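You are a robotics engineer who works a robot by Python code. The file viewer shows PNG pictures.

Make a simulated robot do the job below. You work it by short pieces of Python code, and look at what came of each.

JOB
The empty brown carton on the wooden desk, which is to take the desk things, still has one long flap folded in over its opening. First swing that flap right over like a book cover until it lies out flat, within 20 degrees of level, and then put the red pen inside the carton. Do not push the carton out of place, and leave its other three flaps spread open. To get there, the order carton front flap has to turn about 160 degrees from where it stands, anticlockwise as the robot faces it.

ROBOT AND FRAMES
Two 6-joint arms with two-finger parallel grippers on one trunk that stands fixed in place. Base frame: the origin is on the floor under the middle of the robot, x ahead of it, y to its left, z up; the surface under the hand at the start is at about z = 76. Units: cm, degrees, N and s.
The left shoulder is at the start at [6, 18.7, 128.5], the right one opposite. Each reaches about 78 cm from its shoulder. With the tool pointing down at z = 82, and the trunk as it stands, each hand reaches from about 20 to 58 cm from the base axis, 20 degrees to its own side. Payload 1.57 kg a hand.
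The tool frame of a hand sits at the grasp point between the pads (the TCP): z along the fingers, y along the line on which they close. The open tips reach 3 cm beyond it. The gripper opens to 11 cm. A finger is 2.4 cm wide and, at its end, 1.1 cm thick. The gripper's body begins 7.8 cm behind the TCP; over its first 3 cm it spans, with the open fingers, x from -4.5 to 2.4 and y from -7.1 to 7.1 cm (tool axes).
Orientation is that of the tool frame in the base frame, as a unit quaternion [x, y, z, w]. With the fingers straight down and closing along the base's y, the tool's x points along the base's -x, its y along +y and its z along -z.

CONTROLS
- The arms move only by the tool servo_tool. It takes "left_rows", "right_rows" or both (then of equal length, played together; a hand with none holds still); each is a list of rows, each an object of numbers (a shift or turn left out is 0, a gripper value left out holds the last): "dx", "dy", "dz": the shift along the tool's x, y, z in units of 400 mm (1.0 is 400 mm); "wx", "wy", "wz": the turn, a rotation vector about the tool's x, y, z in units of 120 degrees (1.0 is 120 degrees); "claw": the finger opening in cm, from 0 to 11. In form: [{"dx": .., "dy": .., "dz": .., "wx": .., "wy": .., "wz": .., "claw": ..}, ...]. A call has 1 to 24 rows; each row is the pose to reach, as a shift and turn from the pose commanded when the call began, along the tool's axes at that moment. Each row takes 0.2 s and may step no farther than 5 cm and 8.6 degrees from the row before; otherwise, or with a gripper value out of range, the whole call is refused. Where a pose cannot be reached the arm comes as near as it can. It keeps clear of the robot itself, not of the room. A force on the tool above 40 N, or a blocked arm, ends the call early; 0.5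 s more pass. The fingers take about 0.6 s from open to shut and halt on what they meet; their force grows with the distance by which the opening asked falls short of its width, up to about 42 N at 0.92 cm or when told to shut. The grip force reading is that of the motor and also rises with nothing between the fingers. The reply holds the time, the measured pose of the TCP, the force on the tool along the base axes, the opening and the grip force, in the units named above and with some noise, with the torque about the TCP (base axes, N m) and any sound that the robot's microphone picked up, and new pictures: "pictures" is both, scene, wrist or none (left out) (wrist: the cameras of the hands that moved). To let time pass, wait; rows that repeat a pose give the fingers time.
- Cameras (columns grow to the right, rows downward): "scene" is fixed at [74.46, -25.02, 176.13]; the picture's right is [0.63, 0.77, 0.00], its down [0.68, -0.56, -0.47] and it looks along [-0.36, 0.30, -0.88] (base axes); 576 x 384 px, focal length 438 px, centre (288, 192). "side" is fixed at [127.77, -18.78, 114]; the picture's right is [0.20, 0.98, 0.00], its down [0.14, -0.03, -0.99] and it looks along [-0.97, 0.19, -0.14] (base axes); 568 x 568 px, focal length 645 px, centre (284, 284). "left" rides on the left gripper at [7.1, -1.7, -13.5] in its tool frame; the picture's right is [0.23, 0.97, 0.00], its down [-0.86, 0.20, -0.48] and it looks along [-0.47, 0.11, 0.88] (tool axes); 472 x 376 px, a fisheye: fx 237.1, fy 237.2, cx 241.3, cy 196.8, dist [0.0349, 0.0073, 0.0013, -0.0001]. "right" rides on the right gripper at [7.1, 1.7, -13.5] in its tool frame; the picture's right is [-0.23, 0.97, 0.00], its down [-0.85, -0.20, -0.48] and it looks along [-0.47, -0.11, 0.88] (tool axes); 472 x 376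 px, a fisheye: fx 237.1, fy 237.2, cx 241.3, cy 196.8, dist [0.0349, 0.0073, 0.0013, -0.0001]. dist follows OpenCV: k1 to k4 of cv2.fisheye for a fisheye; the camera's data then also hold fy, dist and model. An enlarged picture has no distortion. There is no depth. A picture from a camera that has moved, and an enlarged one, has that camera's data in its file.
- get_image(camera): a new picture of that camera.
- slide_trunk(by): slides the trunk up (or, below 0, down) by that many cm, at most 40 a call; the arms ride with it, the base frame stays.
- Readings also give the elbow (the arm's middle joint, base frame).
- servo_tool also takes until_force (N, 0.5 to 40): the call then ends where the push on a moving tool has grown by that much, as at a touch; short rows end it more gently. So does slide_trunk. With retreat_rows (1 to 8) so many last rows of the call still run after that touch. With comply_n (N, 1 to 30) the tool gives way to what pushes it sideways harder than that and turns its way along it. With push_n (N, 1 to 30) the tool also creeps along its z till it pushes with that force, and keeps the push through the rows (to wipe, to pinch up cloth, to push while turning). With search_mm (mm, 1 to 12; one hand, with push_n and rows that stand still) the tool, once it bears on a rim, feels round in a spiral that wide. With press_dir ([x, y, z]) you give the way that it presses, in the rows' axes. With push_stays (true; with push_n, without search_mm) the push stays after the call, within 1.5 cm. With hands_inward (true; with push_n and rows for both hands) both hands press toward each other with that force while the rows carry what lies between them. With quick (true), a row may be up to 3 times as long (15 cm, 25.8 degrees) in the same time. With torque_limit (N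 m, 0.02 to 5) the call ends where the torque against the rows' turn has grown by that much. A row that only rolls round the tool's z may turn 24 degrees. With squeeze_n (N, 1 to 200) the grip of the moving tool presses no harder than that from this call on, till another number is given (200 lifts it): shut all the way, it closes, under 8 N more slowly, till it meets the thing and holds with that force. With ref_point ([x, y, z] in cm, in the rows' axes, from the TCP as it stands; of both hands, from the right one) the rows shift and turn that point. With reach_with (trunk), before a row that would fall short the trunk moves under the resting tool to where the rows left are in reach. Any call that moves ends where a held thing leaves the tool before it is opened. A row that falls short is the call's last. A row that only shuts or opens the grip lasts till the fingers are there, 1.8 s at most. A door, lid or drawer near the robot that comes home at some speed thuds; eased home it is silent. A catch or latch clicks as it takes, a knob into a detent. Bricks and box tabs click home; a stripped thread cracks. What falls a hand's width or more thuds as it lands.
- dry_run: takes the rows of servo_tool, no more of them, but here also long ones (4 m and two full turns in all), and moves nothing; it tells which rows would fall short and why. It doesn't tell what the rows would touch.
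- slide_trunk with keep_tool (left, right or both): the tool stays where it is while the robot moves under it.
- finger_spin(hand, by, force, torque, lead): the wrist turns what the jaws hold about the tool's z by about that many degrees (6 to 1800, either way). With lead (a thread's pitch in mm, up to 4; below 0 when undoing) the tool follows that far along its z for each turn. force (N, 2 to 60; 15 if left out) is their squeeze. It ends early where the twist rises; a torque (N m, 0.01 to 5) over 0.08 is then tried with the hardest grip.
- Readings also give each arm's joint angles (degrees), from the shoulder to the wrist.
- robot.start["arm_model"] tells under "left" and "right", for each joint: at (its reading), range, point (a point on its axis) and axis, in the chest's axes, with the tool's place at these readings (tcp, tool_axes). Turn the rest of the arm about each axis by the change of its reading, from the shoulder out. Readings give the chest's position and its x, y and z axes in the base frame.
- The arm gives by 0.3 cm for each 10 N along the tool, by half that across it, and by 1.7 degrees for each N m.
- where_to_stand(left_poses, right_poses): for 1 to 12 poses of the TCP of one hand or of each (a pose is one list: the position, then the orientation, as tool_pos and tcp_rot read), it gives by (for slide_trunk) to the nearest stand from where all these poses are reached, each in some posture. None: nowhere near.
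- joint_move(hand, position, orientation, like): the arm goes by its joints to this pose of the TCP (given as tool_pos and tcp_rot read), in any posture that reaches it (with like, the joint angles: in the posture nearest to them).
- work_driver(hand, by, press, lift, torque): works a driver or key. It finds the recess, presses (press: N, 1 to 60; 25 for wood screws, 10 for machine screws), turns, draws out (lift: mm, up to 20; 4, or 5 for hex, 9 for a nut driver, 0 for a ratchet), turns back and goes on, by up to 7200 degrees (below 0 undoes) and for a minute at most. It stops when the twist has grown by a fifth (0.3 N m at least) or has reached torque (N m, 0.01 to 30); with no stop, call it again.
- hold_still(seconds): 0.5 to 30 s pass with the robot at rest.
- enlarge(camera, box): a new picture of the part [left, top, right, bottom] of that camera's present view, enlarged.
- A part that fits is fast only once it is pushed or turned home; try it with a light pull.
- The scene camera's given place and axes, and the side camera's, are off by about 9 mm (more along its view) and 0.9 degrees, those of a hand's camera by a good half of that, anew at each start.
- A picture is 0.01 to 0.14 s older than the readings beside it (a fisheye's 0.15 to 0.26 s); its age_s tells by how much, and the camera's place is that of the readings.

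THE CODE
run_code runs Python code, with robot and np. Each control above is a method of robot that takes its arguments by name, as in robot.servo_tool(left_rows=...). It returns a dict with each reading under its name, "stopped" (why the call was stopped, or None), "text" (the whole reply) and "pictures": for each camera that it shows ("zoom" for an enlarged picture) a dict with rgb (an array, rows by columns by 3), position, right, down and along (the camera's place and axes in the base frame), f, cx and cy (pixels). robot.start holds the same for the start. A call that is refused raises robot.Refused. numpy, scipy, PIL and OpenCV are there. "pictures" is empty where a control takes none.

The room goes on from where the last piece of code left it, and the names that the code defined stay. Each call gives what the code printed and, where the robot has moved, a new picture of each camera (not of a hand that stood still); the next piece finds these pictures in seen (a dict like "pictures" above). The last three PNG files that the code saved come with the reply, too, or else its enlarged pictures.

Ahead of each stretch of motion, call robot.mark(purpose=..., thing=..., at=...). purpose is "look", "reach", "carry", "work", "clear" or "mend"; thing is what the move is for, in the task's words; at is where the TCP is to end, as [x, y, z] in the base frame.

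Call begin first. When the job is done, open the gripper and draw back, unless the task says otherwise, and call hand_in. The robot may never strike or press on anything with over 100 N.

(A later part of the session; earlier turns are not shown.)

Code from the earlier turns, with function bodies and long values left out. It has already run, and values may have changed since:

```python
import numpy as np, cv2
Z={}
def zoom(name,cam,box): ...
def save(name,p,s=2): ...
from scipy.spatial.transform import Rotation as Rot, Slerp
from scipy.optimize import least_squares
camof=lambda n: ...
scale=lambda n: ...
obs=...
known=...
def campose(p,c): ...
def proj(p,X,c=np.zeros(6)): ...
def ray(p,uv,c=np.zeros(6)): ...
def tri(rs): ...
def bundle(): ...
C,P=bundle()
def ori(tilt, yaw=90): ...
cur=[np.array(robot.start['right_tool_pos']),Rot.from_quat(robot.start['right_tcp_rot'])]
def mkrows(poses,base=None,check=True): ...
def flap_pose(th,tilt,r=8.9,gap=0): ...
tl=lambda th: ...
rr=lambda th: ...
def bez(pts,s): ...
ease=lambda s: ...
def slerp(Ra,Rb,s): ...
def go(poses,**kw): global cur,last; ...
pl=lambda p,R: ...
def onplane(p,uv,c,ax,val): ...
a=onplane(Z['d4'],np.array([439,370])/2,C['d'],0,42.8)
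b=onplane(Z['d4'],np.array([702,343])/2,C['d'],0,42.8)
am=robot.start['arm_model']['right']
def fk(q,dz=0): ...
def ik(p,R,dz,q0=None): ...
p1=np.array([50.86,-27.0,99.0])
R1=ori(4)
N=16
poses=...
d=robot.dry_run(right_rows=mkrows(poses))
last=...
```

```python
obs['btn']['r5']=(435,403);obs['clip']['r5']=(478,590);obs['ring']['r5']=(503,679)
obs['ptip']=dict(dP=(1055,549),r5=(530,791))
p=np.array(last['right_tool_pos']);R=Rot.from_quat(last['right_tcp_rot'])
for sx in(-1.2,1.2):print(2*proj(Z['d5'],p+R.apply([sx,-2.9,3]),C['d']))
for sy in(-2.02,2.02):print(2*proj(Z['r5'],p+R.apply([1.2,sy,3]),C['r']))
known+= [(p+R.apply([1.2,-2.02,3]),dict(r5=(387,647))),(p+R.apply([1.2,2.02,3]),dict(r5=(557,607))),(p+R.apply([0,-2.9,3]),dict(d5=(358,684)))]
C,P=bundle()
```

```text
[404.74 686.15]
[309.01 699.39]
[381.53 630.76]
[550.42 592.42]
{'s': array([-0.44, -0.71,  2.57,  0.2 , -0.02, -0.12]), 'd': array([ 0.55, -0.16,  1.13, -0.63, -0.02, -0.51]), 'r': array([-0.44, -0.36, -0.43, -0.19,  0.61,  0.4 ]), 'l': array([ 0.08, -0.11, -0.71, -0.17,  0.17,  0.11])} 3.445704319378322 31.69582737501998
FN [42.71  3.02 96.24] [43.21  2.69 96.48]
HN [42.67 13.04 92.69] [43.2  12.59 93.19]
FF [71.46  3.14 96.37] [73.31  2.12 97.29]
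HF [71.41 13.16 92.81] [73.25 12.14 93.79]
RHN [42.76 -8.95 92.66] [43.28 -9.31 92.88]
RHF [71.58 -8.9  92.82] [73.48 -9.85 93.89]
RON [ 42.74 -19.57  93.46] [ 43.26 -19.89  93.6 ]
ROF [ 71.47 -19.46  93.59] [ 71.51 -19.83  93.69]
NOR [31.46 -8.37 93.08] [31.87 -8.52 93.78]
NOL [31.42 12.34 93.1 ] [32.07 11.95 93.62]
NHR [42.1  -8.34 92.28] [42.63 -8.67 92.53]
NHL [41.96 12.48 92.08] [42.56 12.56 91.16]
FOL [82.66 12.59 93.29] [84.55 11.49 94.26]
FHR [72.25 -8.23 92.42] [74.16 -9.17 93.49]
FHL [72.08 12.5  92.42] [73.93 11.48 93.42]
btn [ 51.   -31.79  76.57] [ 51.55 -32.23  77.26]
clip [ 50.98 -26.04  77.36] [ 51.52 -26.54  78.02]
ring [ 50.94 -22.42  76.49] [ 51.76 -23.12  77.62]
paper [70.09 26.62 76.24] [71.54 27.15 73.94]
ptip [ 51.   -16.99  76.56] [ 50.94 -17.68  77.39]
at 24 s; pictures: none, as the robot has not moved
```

```python
pg=np.array([50.85,-24.9,79.0])
N=9
poses=[(bez([cur[0],cur[0]+[0,0.6,-4],pg+[0,-0.3,1.5],pg],i/N),cur[1]) for i in range(1,N+1)]
robot.mark(purpose='reach',thing='red pen',at=[float(v) for v in pg])
go(poses,until_force=3.5)
save('a',zoom('d6','side',[30,410,180,560]))
save('b',zoom('r6','right',[160,50,320,280]))
```

```text
rows 9 max step [1.3 0. ]
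time_s: 28.2
left_tool_pos: [41.18, 22.44, 113.15]
left_tcp_rot: [0.0, 1.0, 0.0, -0.001]
left_contact_force: [0.1, -0.3, -0.1]
left_wrist_torque: [0.0, -0.01, -0.01]
left_grip_width: 11.0
left_grip_force: 0.0
left_joint angles: [6.0, 14.8, 0.0, 95.9, 0.0, 69.2, -6.0]
left_elbow: [16.44, 20.14, 143.28]
right_tool_pos: [50.78, -25.03, 79.04]
right_tcp_rot: [0.707, -0.706, -0.025, -0.025]
right_contact_force: [-0.6, -0.3, -0.2]
right_wrist_torque: [-0.01, 0.02, 0.03]
right_grip_width: 4.04
right_grip_force: 0.0
right_joint angles: [10.1, 72.1, 0.0, 72.8, 6.9, 35.9, -105.8]
right_elbow: [33.77, -23.67, 121.99]
right joints allow a turn about the tool's z of: [270.0, -60.0]
trunk travel left (down, up): [-69.3, 29.7]
chest position: [0.28, -0.04, 116.47]
chest axes: [[1.0, 0.0, -0.0017], [0.0, 1.0, 0.0001], [0.0017, -0.0001, 1.0]]
cmd [ 50.85 -24.9   79.  ] rot err [-0.   -0.05 -0.08]
d6 2441.3 961.8 -477.1 (568, 568, 3)
r6 426.4 238.7 310.6 (472, 472, 3)
at 28 s; pictures: scene, right, side, a.png, b.png
```

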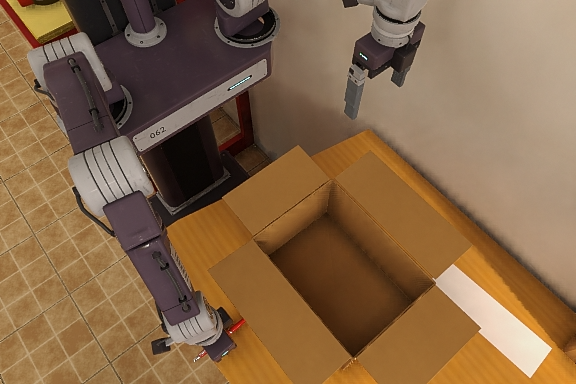

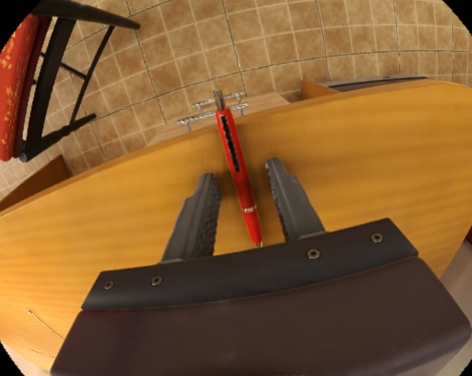

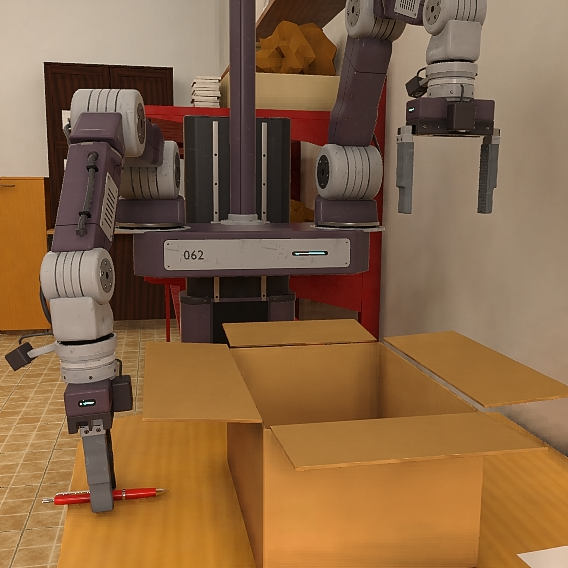

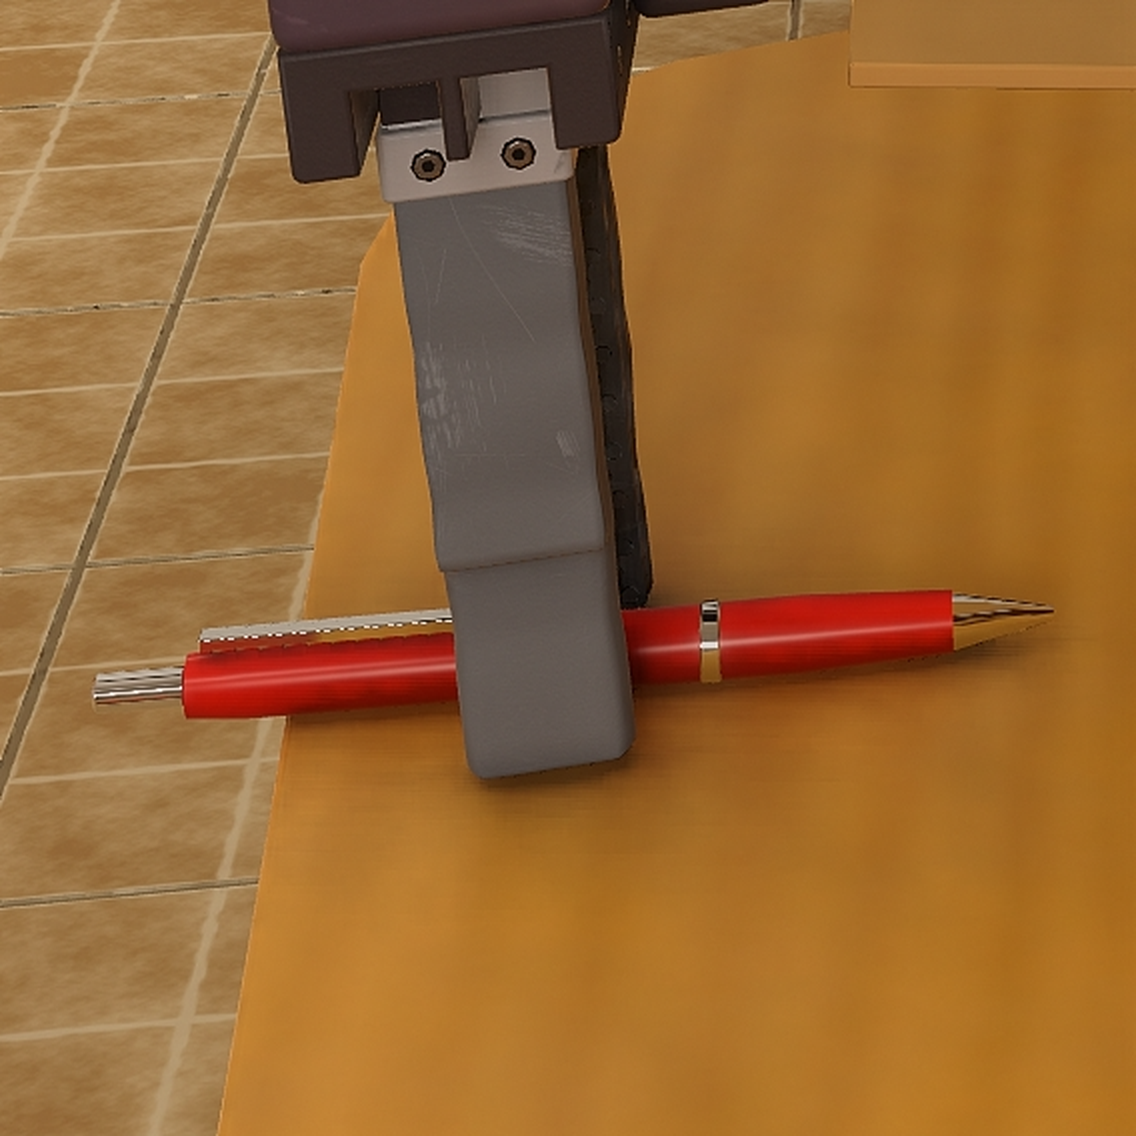

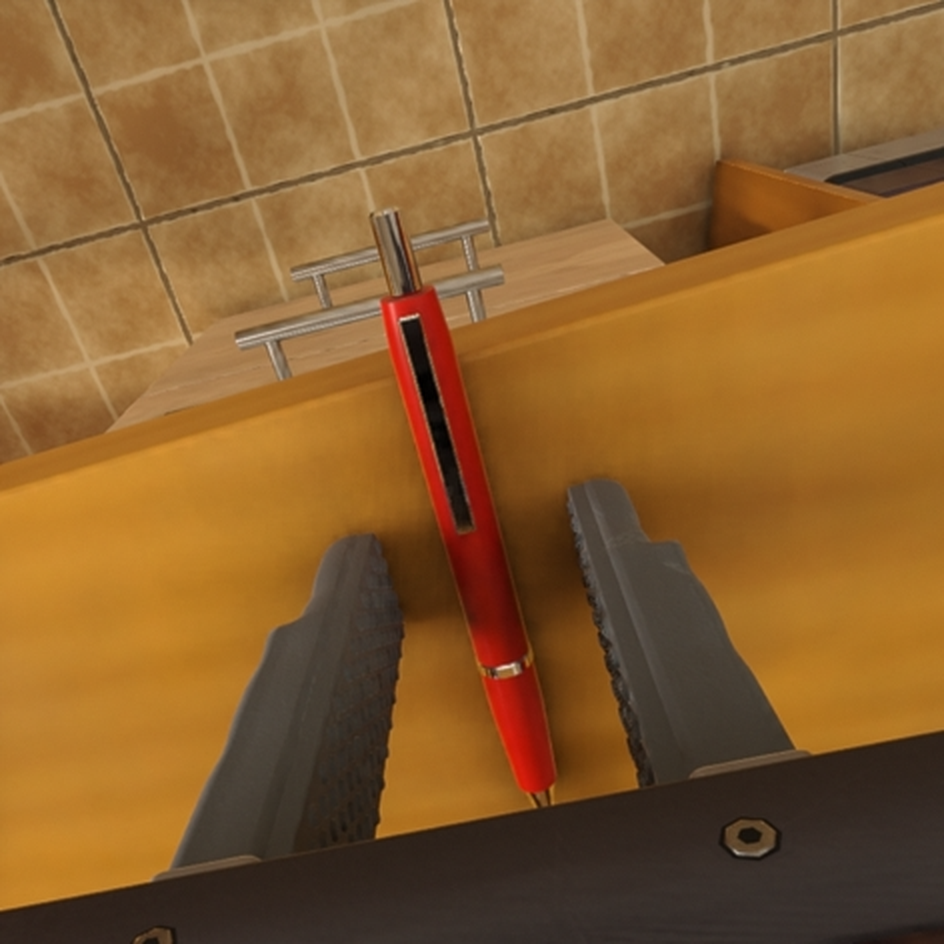

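```python
go([(cur[0],cur[1],0)],squeeze_n=15)
save('b',zoom('r7','right',[160,50,320,280]))
```

```text
rows 1 max step [0 0]
time_s: 30.9
left_tool_pos: [41.16, 22.43, 113.16]
left_tcp_rot: [0.0, 1.0, 0.0, -0.001]
left_contact_force: [-0.1, 0.4, -0.1]
left_mean force: [0.12, 0.02, 0.22]
left_wrist_torque: [-0.01, 0.01, -0.01]
left_grip_width: 11.0
left_grip_force: 0.0
left_joint angles: [6.0, 14.8, 0.0, 95.9, 0.0, 69.2, -6.0]
left_elbow: [16.44, 20.14, 143.28]
right_tool_pos: [50.74, -24.89, 79.05]
right_tcp_rot: [0.707, -0.706, -0.025, -0.023]
right_contact_force: [0.2, -0.1, 1.4]
right_mean force: [0.11, 0.15, 0.14]
right_wrist_torque: [-0.01, -0.02, 0.01]
right_grip_width: 1.06
right_grip_force: 17.5
right_joint angles: [10.0, 72.1, 0.0, 72.8, 6.5, 36.1, -105.4]
right_elbow: [33.85, -23.62, 122.0]
right joints allow a turn about the tool's z of: [270.0, -60.0]
trunk travel left (down, up): [-69.3, 29.7]
chest position: [0.25, -0.05, 116.47]
chest axes: [[1.0, 0.0, -0.0015], [0.0, 1.0, 0.0001], [0.0015, -0.0001, 1.0]]
cmd [ 50.85 -24.9   79.  ] rot err [-0.16  0.11 -0.08]
r7 426.4 238.7 310.6 (472, 472, 3)
at 31 s; pictures: scene, right, side, b.png
```

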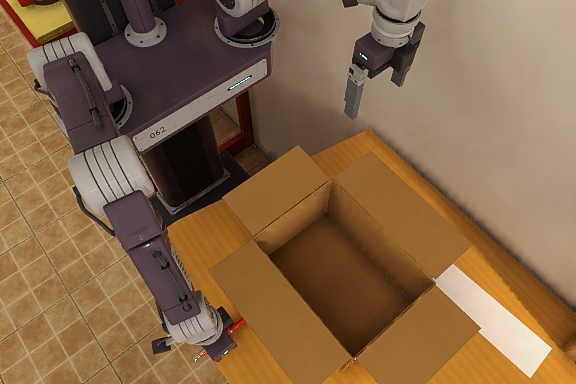

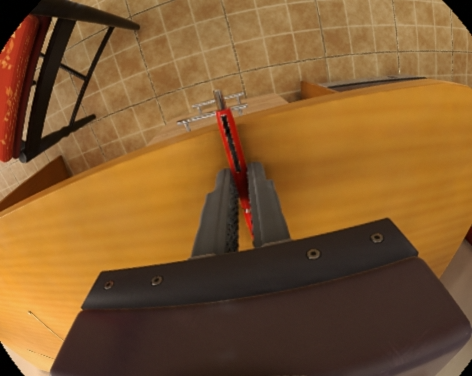

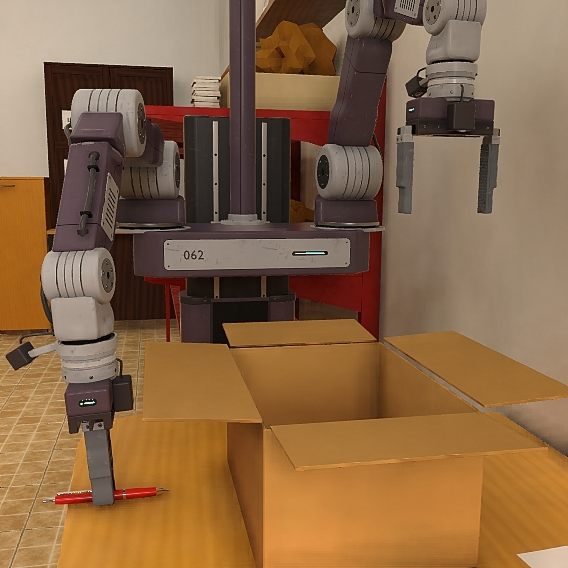

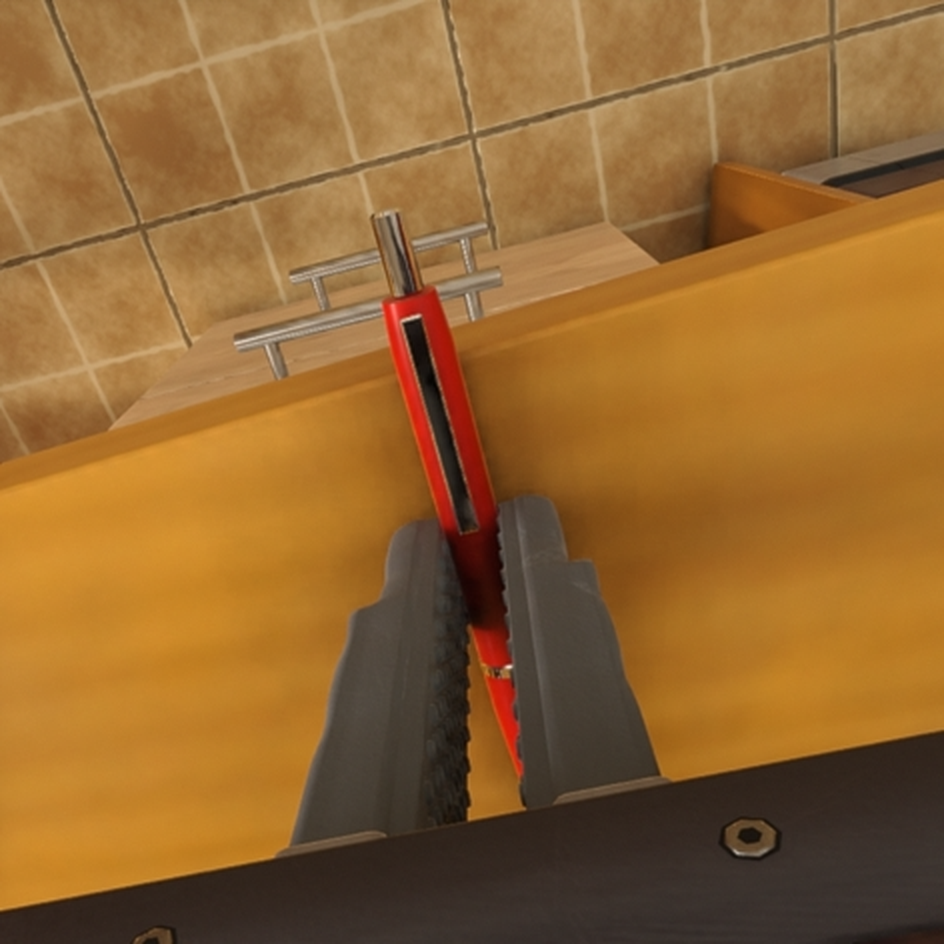

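```python
from scipy.interpolate import CubicSpline
p=np.array(last['right_tool_pos']);R=Rot.from_quat(last['right_tcp_rot'])
pen_t=R.inv().apply(np.linspace(P['btn']+[-.1,0,.1],P['ptip']+[-.1,0,.1],16)-p)
def boxpts(lo,hi,n=5):
    return np.array(np.meshgrid(*[np.linspace(a,b,n) for a,b in zip(lo,hi)])).reshape(3,-1).T
ang=np.linspace(0,2*np.pi,16)
parts=dict(pen=pen_t,fing=boxpts([-1.2,-3.2,-7.8],[1.2,3.2,3],7),body=boxpts([-2.4,-6,-13.5],[2.4,6,-7.8],7),hous=boxpts([-4.6,-1.8,-12.8],[-2.4,1.8,-8.5]),cam=boxpts([5.5,0,-17],[9.7,3.8,-12.7]),
  fl=np.array([[3.7*np.cos(a),3.7*np.sin(a),z] for a in ang for z in np.linspace(-20,-13.5,7)]))
obst=[([42.7,-19.7,92.5],[71.6,-8.9,93.7]),([42,-9.1,76],[72.2,-8.6,92.3]),([42,12.5,76],[72.2,13.1,92.3]),([42.7,12.8,92.5],[71.6,23.7,93.5]),([42,-9,76],[42.5,13,92.3]),([71.7,-9,76],[72.2,13,92.3]),([31.4,-8.5,92],[42.2,12.5,93.3]),([72,-8.5,92],[82.7,12.5,93.3])]
def clear(poses):
    out={}
    for k,v in parts.items():
        m=99
        for q in poses:
            W=q[0]+q[1].apply(v)
            for lo,hi in obst:m=min(m,np.linalg.norm(np.maximum(np.maximum(np.array(lo)-W,W-np.array(hi)),0),axis=1).min())
        out[k]=round(float(m),1)
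    return out
wp=np.array([cur[0],[50.85,-26.6,82.5],[50.85,-29,90],[50.9,-29.2,96.5],[51.2,-24.5,101.3],[52,-14,102.5],[53.2,-3,101],[53.9,1.6,96],[54,2,90]])
s=np.r_[0,np.cumsum(np.linalg.norm(np.diff(wp,axis=0),axis=1))];cs=CubicSpline(s,wp,bc_type='natural')
yaw=lambda a:90-35*ease(np.clip((a-2)/24,0,1))
path=lambda a:(cs(a),ori(4,yaw(a)))
print(s[-1],clear([path(a) for a in np.linspace(0,s[-1],150)]))
print(clear([path(a) for a in np.linspace(6,s[-1],150)]))
pp=np.array([54,2,79.35])
print(clear([(np.array([54,2,z]),ori(4,55)) for z in np.linspace(100,79.3,40)]))
v=np.array([.25,.5,.75]+[1]*17+[.85,.65,.45,.2]);aa=np.cumsum(v)/v.sum()*s[-1]
carry=[path(a) for a in aa]
print(robot.dry_run(right_rows=mkrows(carry))['text'])
print(robot.dry_run(right_rows=mkrows(carry[1:]+[(pp,ori(4,55))]))['text'])
```

```text
59.60279130035564 {'pen': 2.5, 'fing': 5.0, 'body': 3.7, 'hous': 1.6, 'cam': 8.6, 'fl': 2.5}
{'pen': 2.5, 'fing': 5.0, 'body': 5.6, 'hous': 3.6, 'cam': 8.6, 'fl': 6.7}
{'pen': 4.1, 'fing': 7.3, 'body': 4.4, 'hous': 6.2, 'cam': 1.9, 'fl': 6.2}
rows 24 max step [3.   6.28]
every row is in reach
rows 24 max step [10.65  6.28]
every row is in reach
at 31 s; pictures: scene, side
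```

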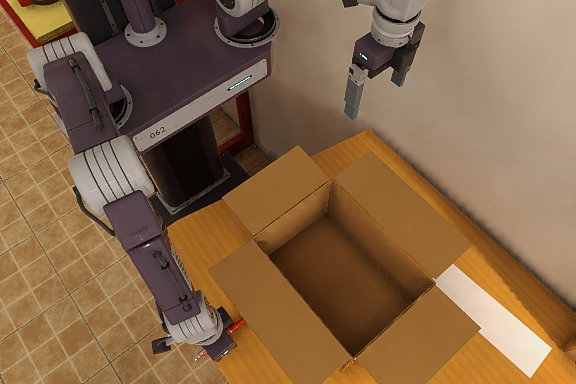

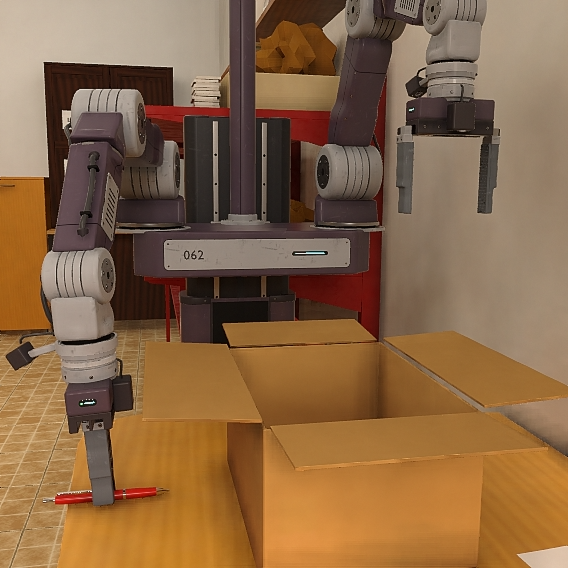

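```python
wp[-2,1]=2.5;wp[-1,1]=2.9
s=np.r_[0,np.cumsum(np.linalg.norm(np.diff(wp,axis=0),axis=1))];cs=CubicSpline(s,wp,bc_type='natural')
aa=np.cumsum(v)/v.sum()*s[-1];carry=[path(a) for a in aa]
pp=np.array([54,2.9,79.35])
print(clear([path(a) for a in np.linspace(6,s[-1],150)]),clear([(np.array([54,2.9,z]),ori(4,55)) for z in np.linspace(100,79.3,40)]))
robot.mark(purpose='carry',thing='red pen',at=[float(x) for x in pp])
go(carry)
save('b',zoom('r8','right',[100,30,380,290]))
```

```text
{'pen': 2.5, 'fing': 5.0, 'body': 5.6, 'hous': 3.6, 'cam': 8.9, 'fl': 6.7} {'pen': 3.2, 'fing': 6.6, 'body': 4.6, 'hous': 5.3, 'cam': 2.3, 'fl': 6.7}
rows 24 max step [3.05 6.33]
time_s: 36.1
left_tool_pos: [41.24, 22.72, 113.04]
left_tcp_rot: [0.0, 1.0, 0.0, -0.001]
left_contact_force: [-0.6, 0.1, -0.2]
left_wrist_torque: [0.04, -0.03, 0.0]
left_grip_width: 11.0
left_grip_force: 0.2
left_joint angles: [6.0, 14.8, 0.0, 96.0, 0.0, 69.2, -6.0]
left_elbow: [16.44, 20.14, 143.28]
right_tool_pos: [53.92, 2.98, 90.12]
right_tcp_rot: [-0.461, 0.887, 0.015, 0.031]
right_contact_force: [0.0, 0.1, -0.7]
right_wrist_torque: [-0.01, 0.01, -0.02]
right_grip_width: 1.06
right_grip_force: 17.2
right_joint angles: [-23.5, 67.5, 0.0, 53.0, 2.3, 56.1, -32.7]
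right_elbow: [31.43, -7.56, 124.55]
right joints allow a turn about the tool's z of: [200.0, -140.0]
trunk travel left (down, up): [-69.3, 29.7]
chest position: [0.2, 0.04, 116.54]
chest axes: [[1.0, 0.0, -0.0017], [0.0, 1.0, -0.0007], [0.0017, 0.0007, 1.0]]
cmd [54.   2.9 90. ] rot err [0.12 0.06 0.07]
r8 297.7 238.6 307.6 (472, 472, 3)
at 36 s; pictures: scene, right, side, b.png
```

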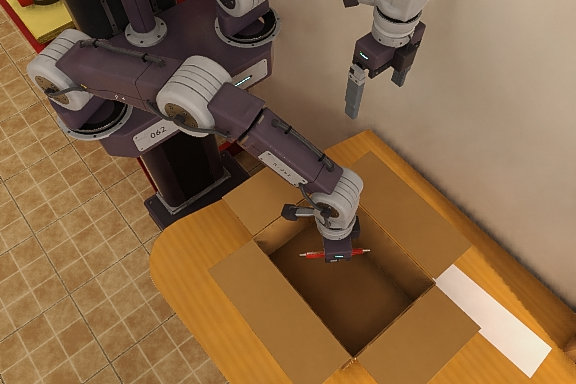

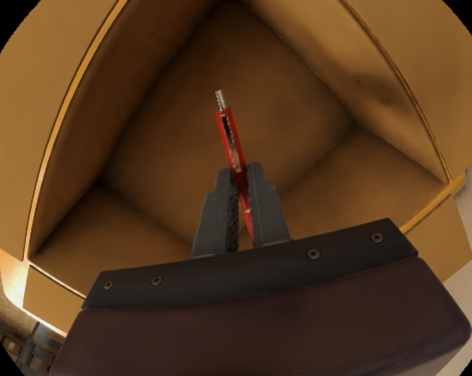

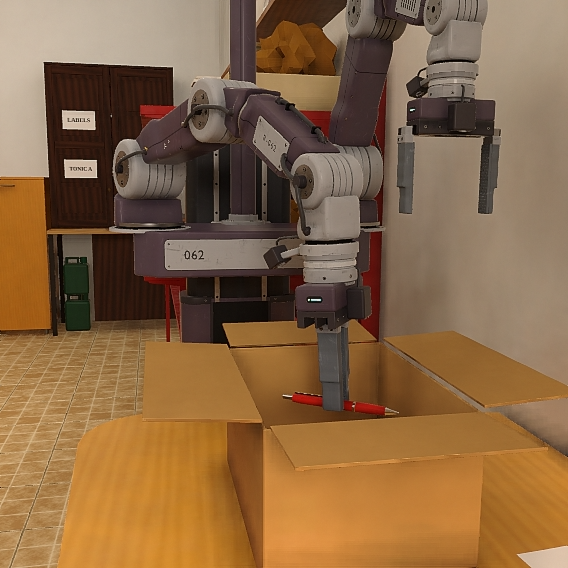

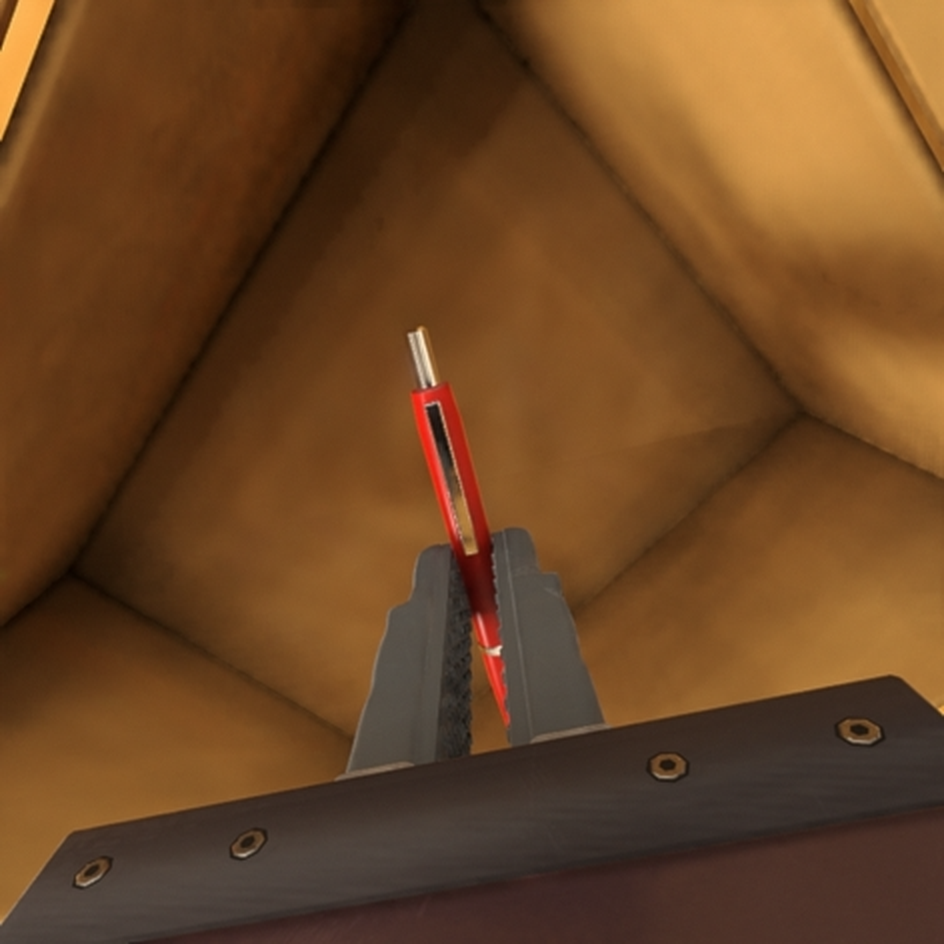

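```python
poses=[(np.array([54,2.9,z]),cur[1]) for z in [88.5,87,85.5,84,82.5,81.2,80.3,79.8,79.5,79.3]]
go(poses,until_force=3)
save('a',zoom('s9','scene',[220,150,490,380]))
save('b',zoom('r9','right',[100,30,380,290]))
```

```text
rows 10 max step [1.5 0. ]
time_s: 41.3
left_tool_pos: [41.25, 22.72, 113.03]
left_tcp_rot: [0.0, 1.0, 0.0, -0.001]
left_contact_force: [-1.0, 0.1, 0.2]
left_wrist_torque: [0.01, -0.01, 0.01]
left_grip_width: 11.0
left_grip_force: 0.0
left_joint angles: [6.0, 14.9, 0.0, 95.9, 0.0, 69.2, -6.0]
left_elbow: [16.44, 20.14, 143.28]
right_tool_pos: [53.98, 2.92, 79.64]
right_tcp_rot: [-0.461, 0.887, 0.015, 0.031]
right_contact_force: [-0.1, -0.5, 0.5]
right_wrist_torque: [-0.03, 0.01, -0.01]
right_grip_width: 1.06
right_grip_force: 16.8
right_joint angles: [-23.5, 84.6, 0.0, 41.2, 2.5, 50.8, -33.0]
right_elbow: [32.28, -7.51, 115.82]
right joints allow a turn about the tool's z of: [200.0, -140.0]
trunk travel left (down, up): [-69.3, 29.7]
chest position: [0.2, 0.05, 116.53]
chest axes: [[1.0, 0.0, -0.0017], [0.0, 1.0, -0.0007], [0.0017, 0.0007, 1.0]]
stopped in row 10 (right hand): the force on the tool changed by as much as was asked; the commanded pose now lies on the row's line, as far along as the tool got
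cmd [53.98  2.92 79.64] rot err [0. 0. 0.]
s9 731.3 176.1 70.1 (384, 576, 3)
r9 297.7 238.6 307.6 (472, 472, 3)
at 41 s; pictures: scene, right, side, a.png, b.png
```

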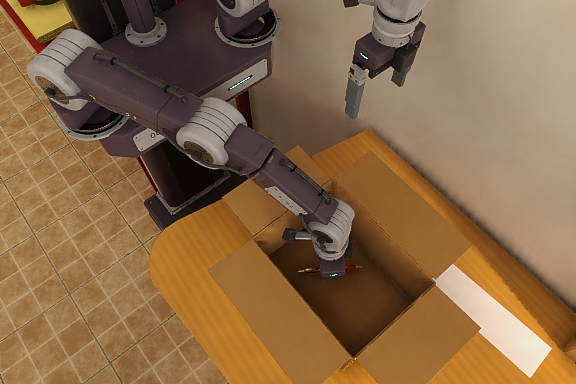

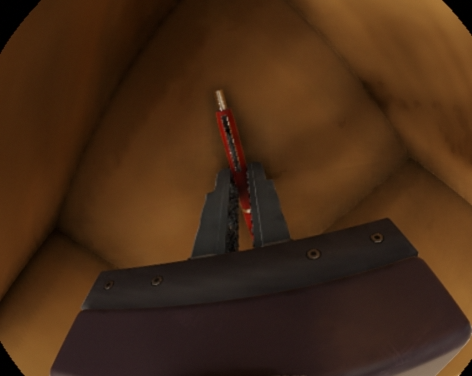

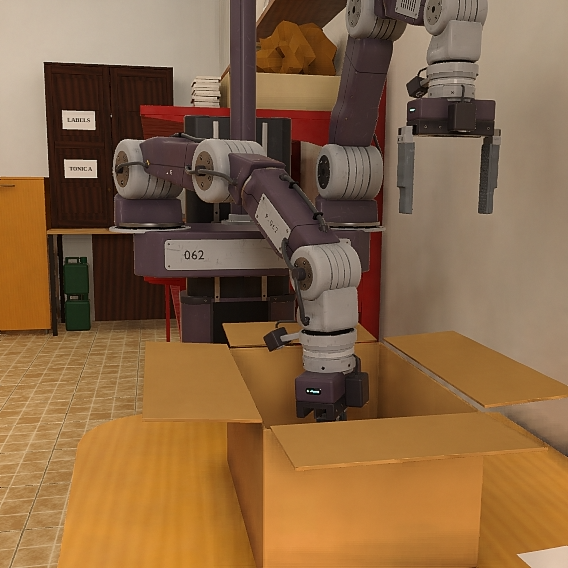

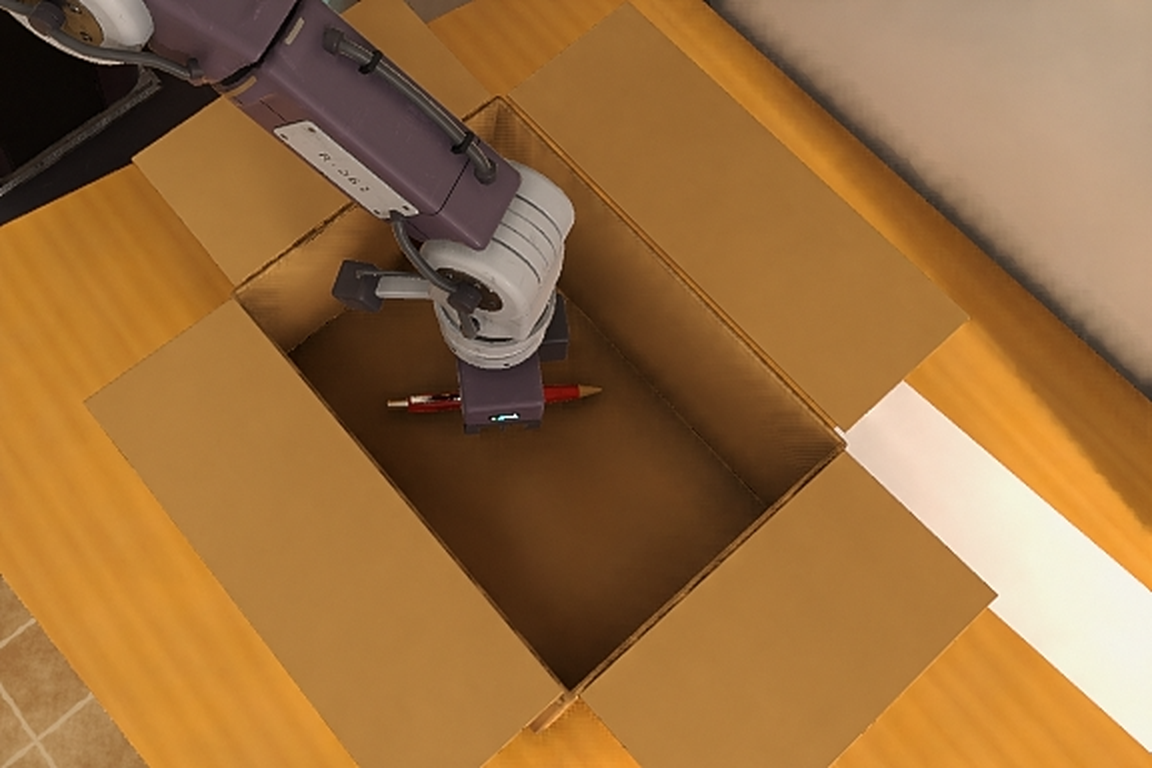

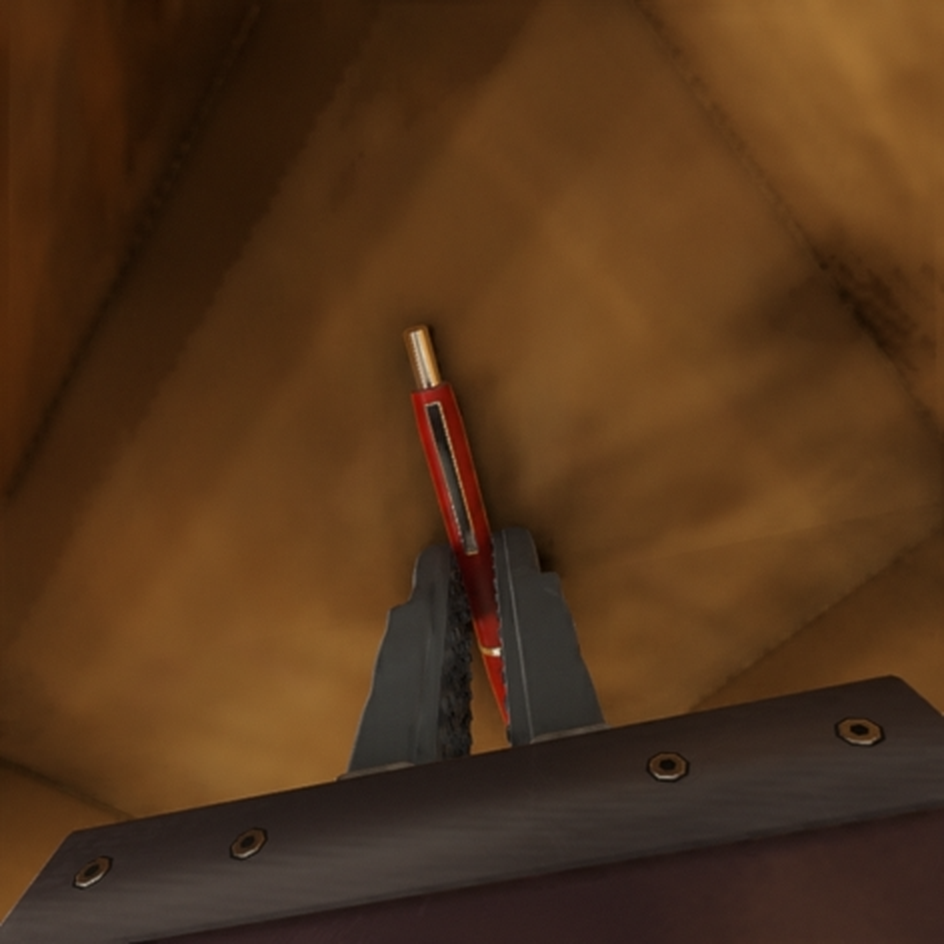

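```python
pe=np.array([44,-10,108.0])
p0=cur[0].copy();Rc=cur[1]
N=18
up=[(bez([p0,p0+[0,0,18],p0+[0,0,27],pe],ease(i/N)),Rc) for i in range(1,N+1)]
up=[(p,R,float(np.interp(p[2],[92,105],[4,11]))) for p,R in up]
parts.pop('pen',None);print(clear(up))
d=robot.dry_run(right_rows=mkrows(up));print(d['text'])
if 'every row is in reach' in d['text']:
    robot.mark(purpose='clear',thing='red pen',at=[float(x) for x in pe])
    go([(p0,Rc,4)]+up)
    save('a',zoom('s10','scene',[200,135,500,384]))
    save('b',zoom('d10','side',[268,260,568,520]))
```

```text
{'fing': 6.6, 'body': 4.6, 'hous': 5.3, 'cam': 2.3, 'fl': 6.8}
rows 18 max step [2.98 0.  ]
every row is in reach
rows 19 max step [2.98 0.  ]
time_s: 45.8
left_tool_pos: [41.26, 22.67, 113.04]
left_tcp_rot: [0.0, 1.0, 0.0, -0.001]
left_contact_force: [0.0, -0.6, -0.4]
left_wrist_torque: [-0.01, 0.01, -0.02]
left_grip_width: 11.0
left_grip_force: 0.1
left_joint angles: [6.0, 15.0, 0.0, 95.7, 0.0, 69.3, -6.0]
left_elbow: [16.63, 19.65, 143.32]
right_tool_pos: [44.02, -10.15, 107.92]
right_tcp_rot: [-0.461, 0.887, 0.017, 0.033]
right_contact_force: [-0.5, -0.4, -0.6]
right_wrist_torque: [-0.01, -0.04, -0.02]
right_grip_width: 10.96
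right_grip_force: 0.1
right_joint angles: [-10.9, 22.5, 0.0, 96.8, 3.5, 57.7, -45.8]
right_elbow: [19.68, -16.21, 141.62]
right joints allow a turn about the tool's z of: [210.0, -120.0]
trunk travel left (down, up): [-69.3, 29.7]
chest position: [0.16, 0.0, 116.48]
chest axes: [[1.0, 0.0, -0.0012], [0.0, 1.0, -0.0003], [0.0012, 0.0003, 1.0]]
cmd [ 44. -10. 108.] rot err [-0.1  -0.31  0.  ]
s10 675.5 192.4 87.9 (384, 576, 3)
d10 1220.6 30.3 83.3 (568, 568, 3)
at 46 s; pictures: scene, right, side, a.png, b.png
```

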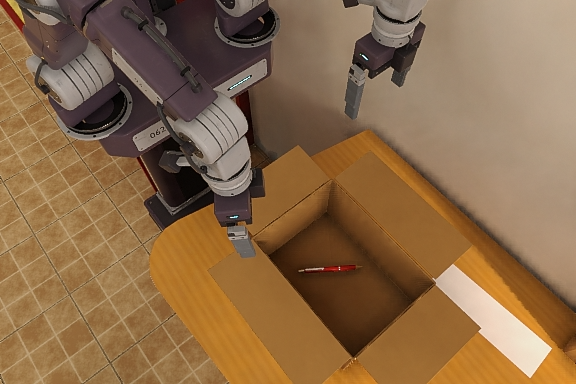

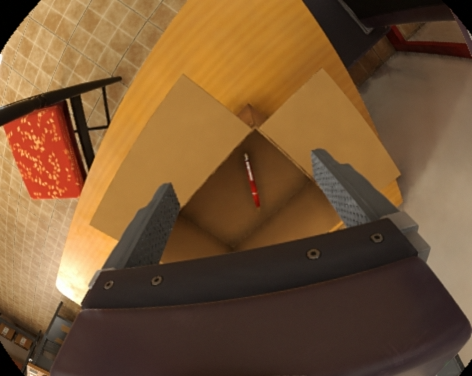

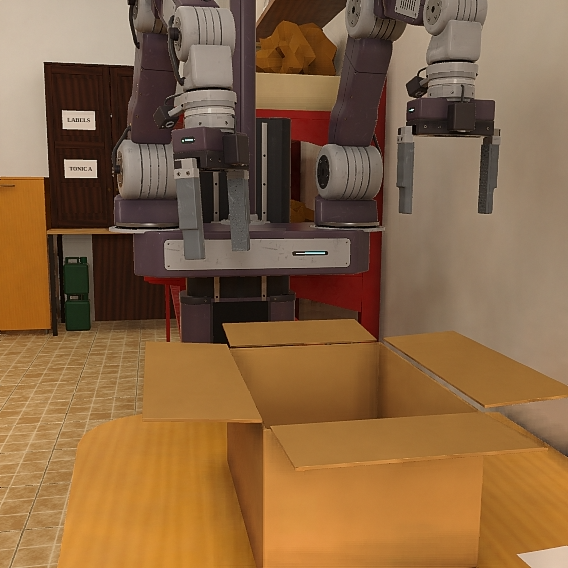

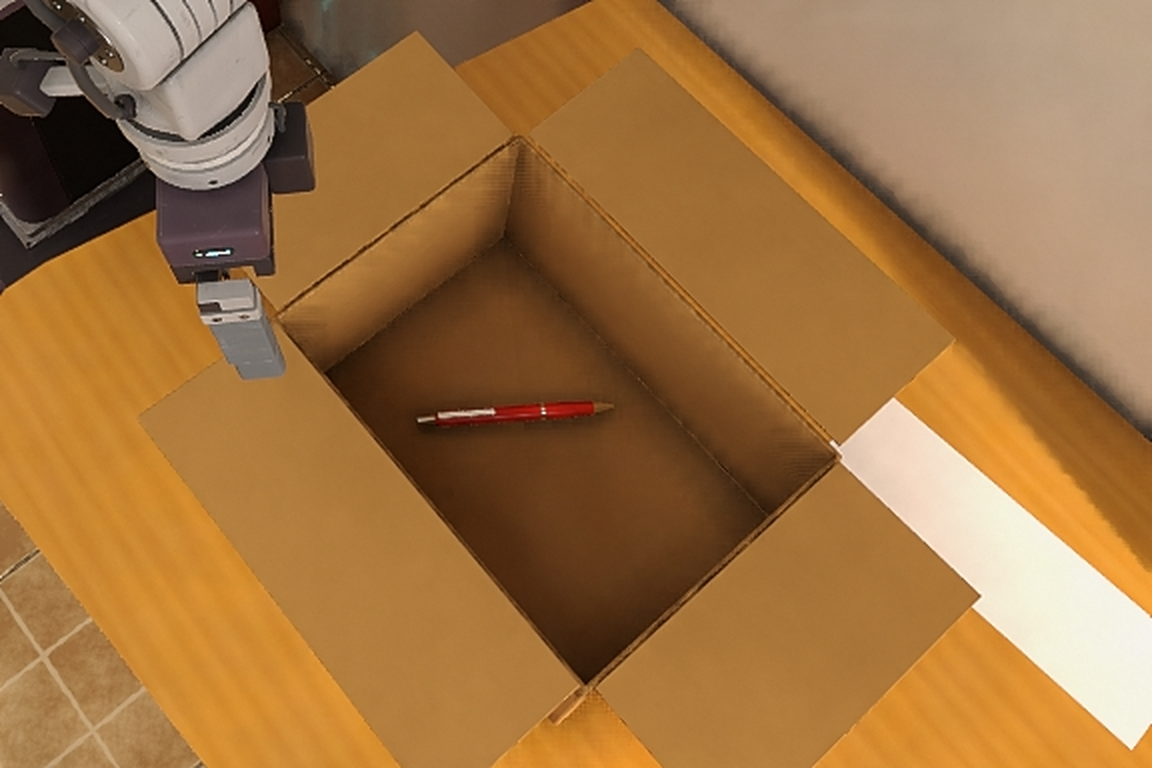

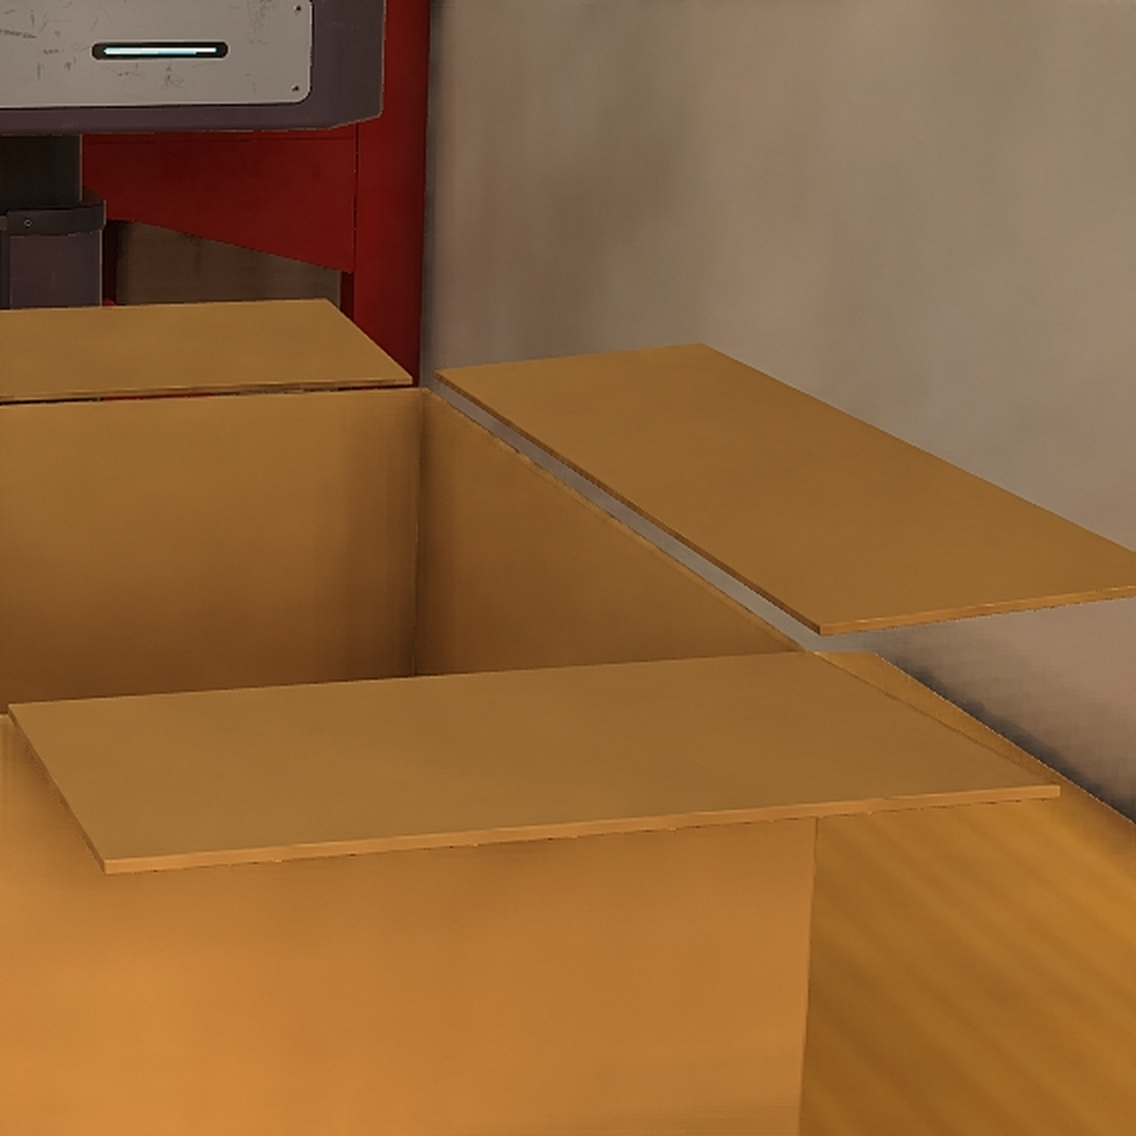

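Request:
hand_in()

```text
Handed in.
```

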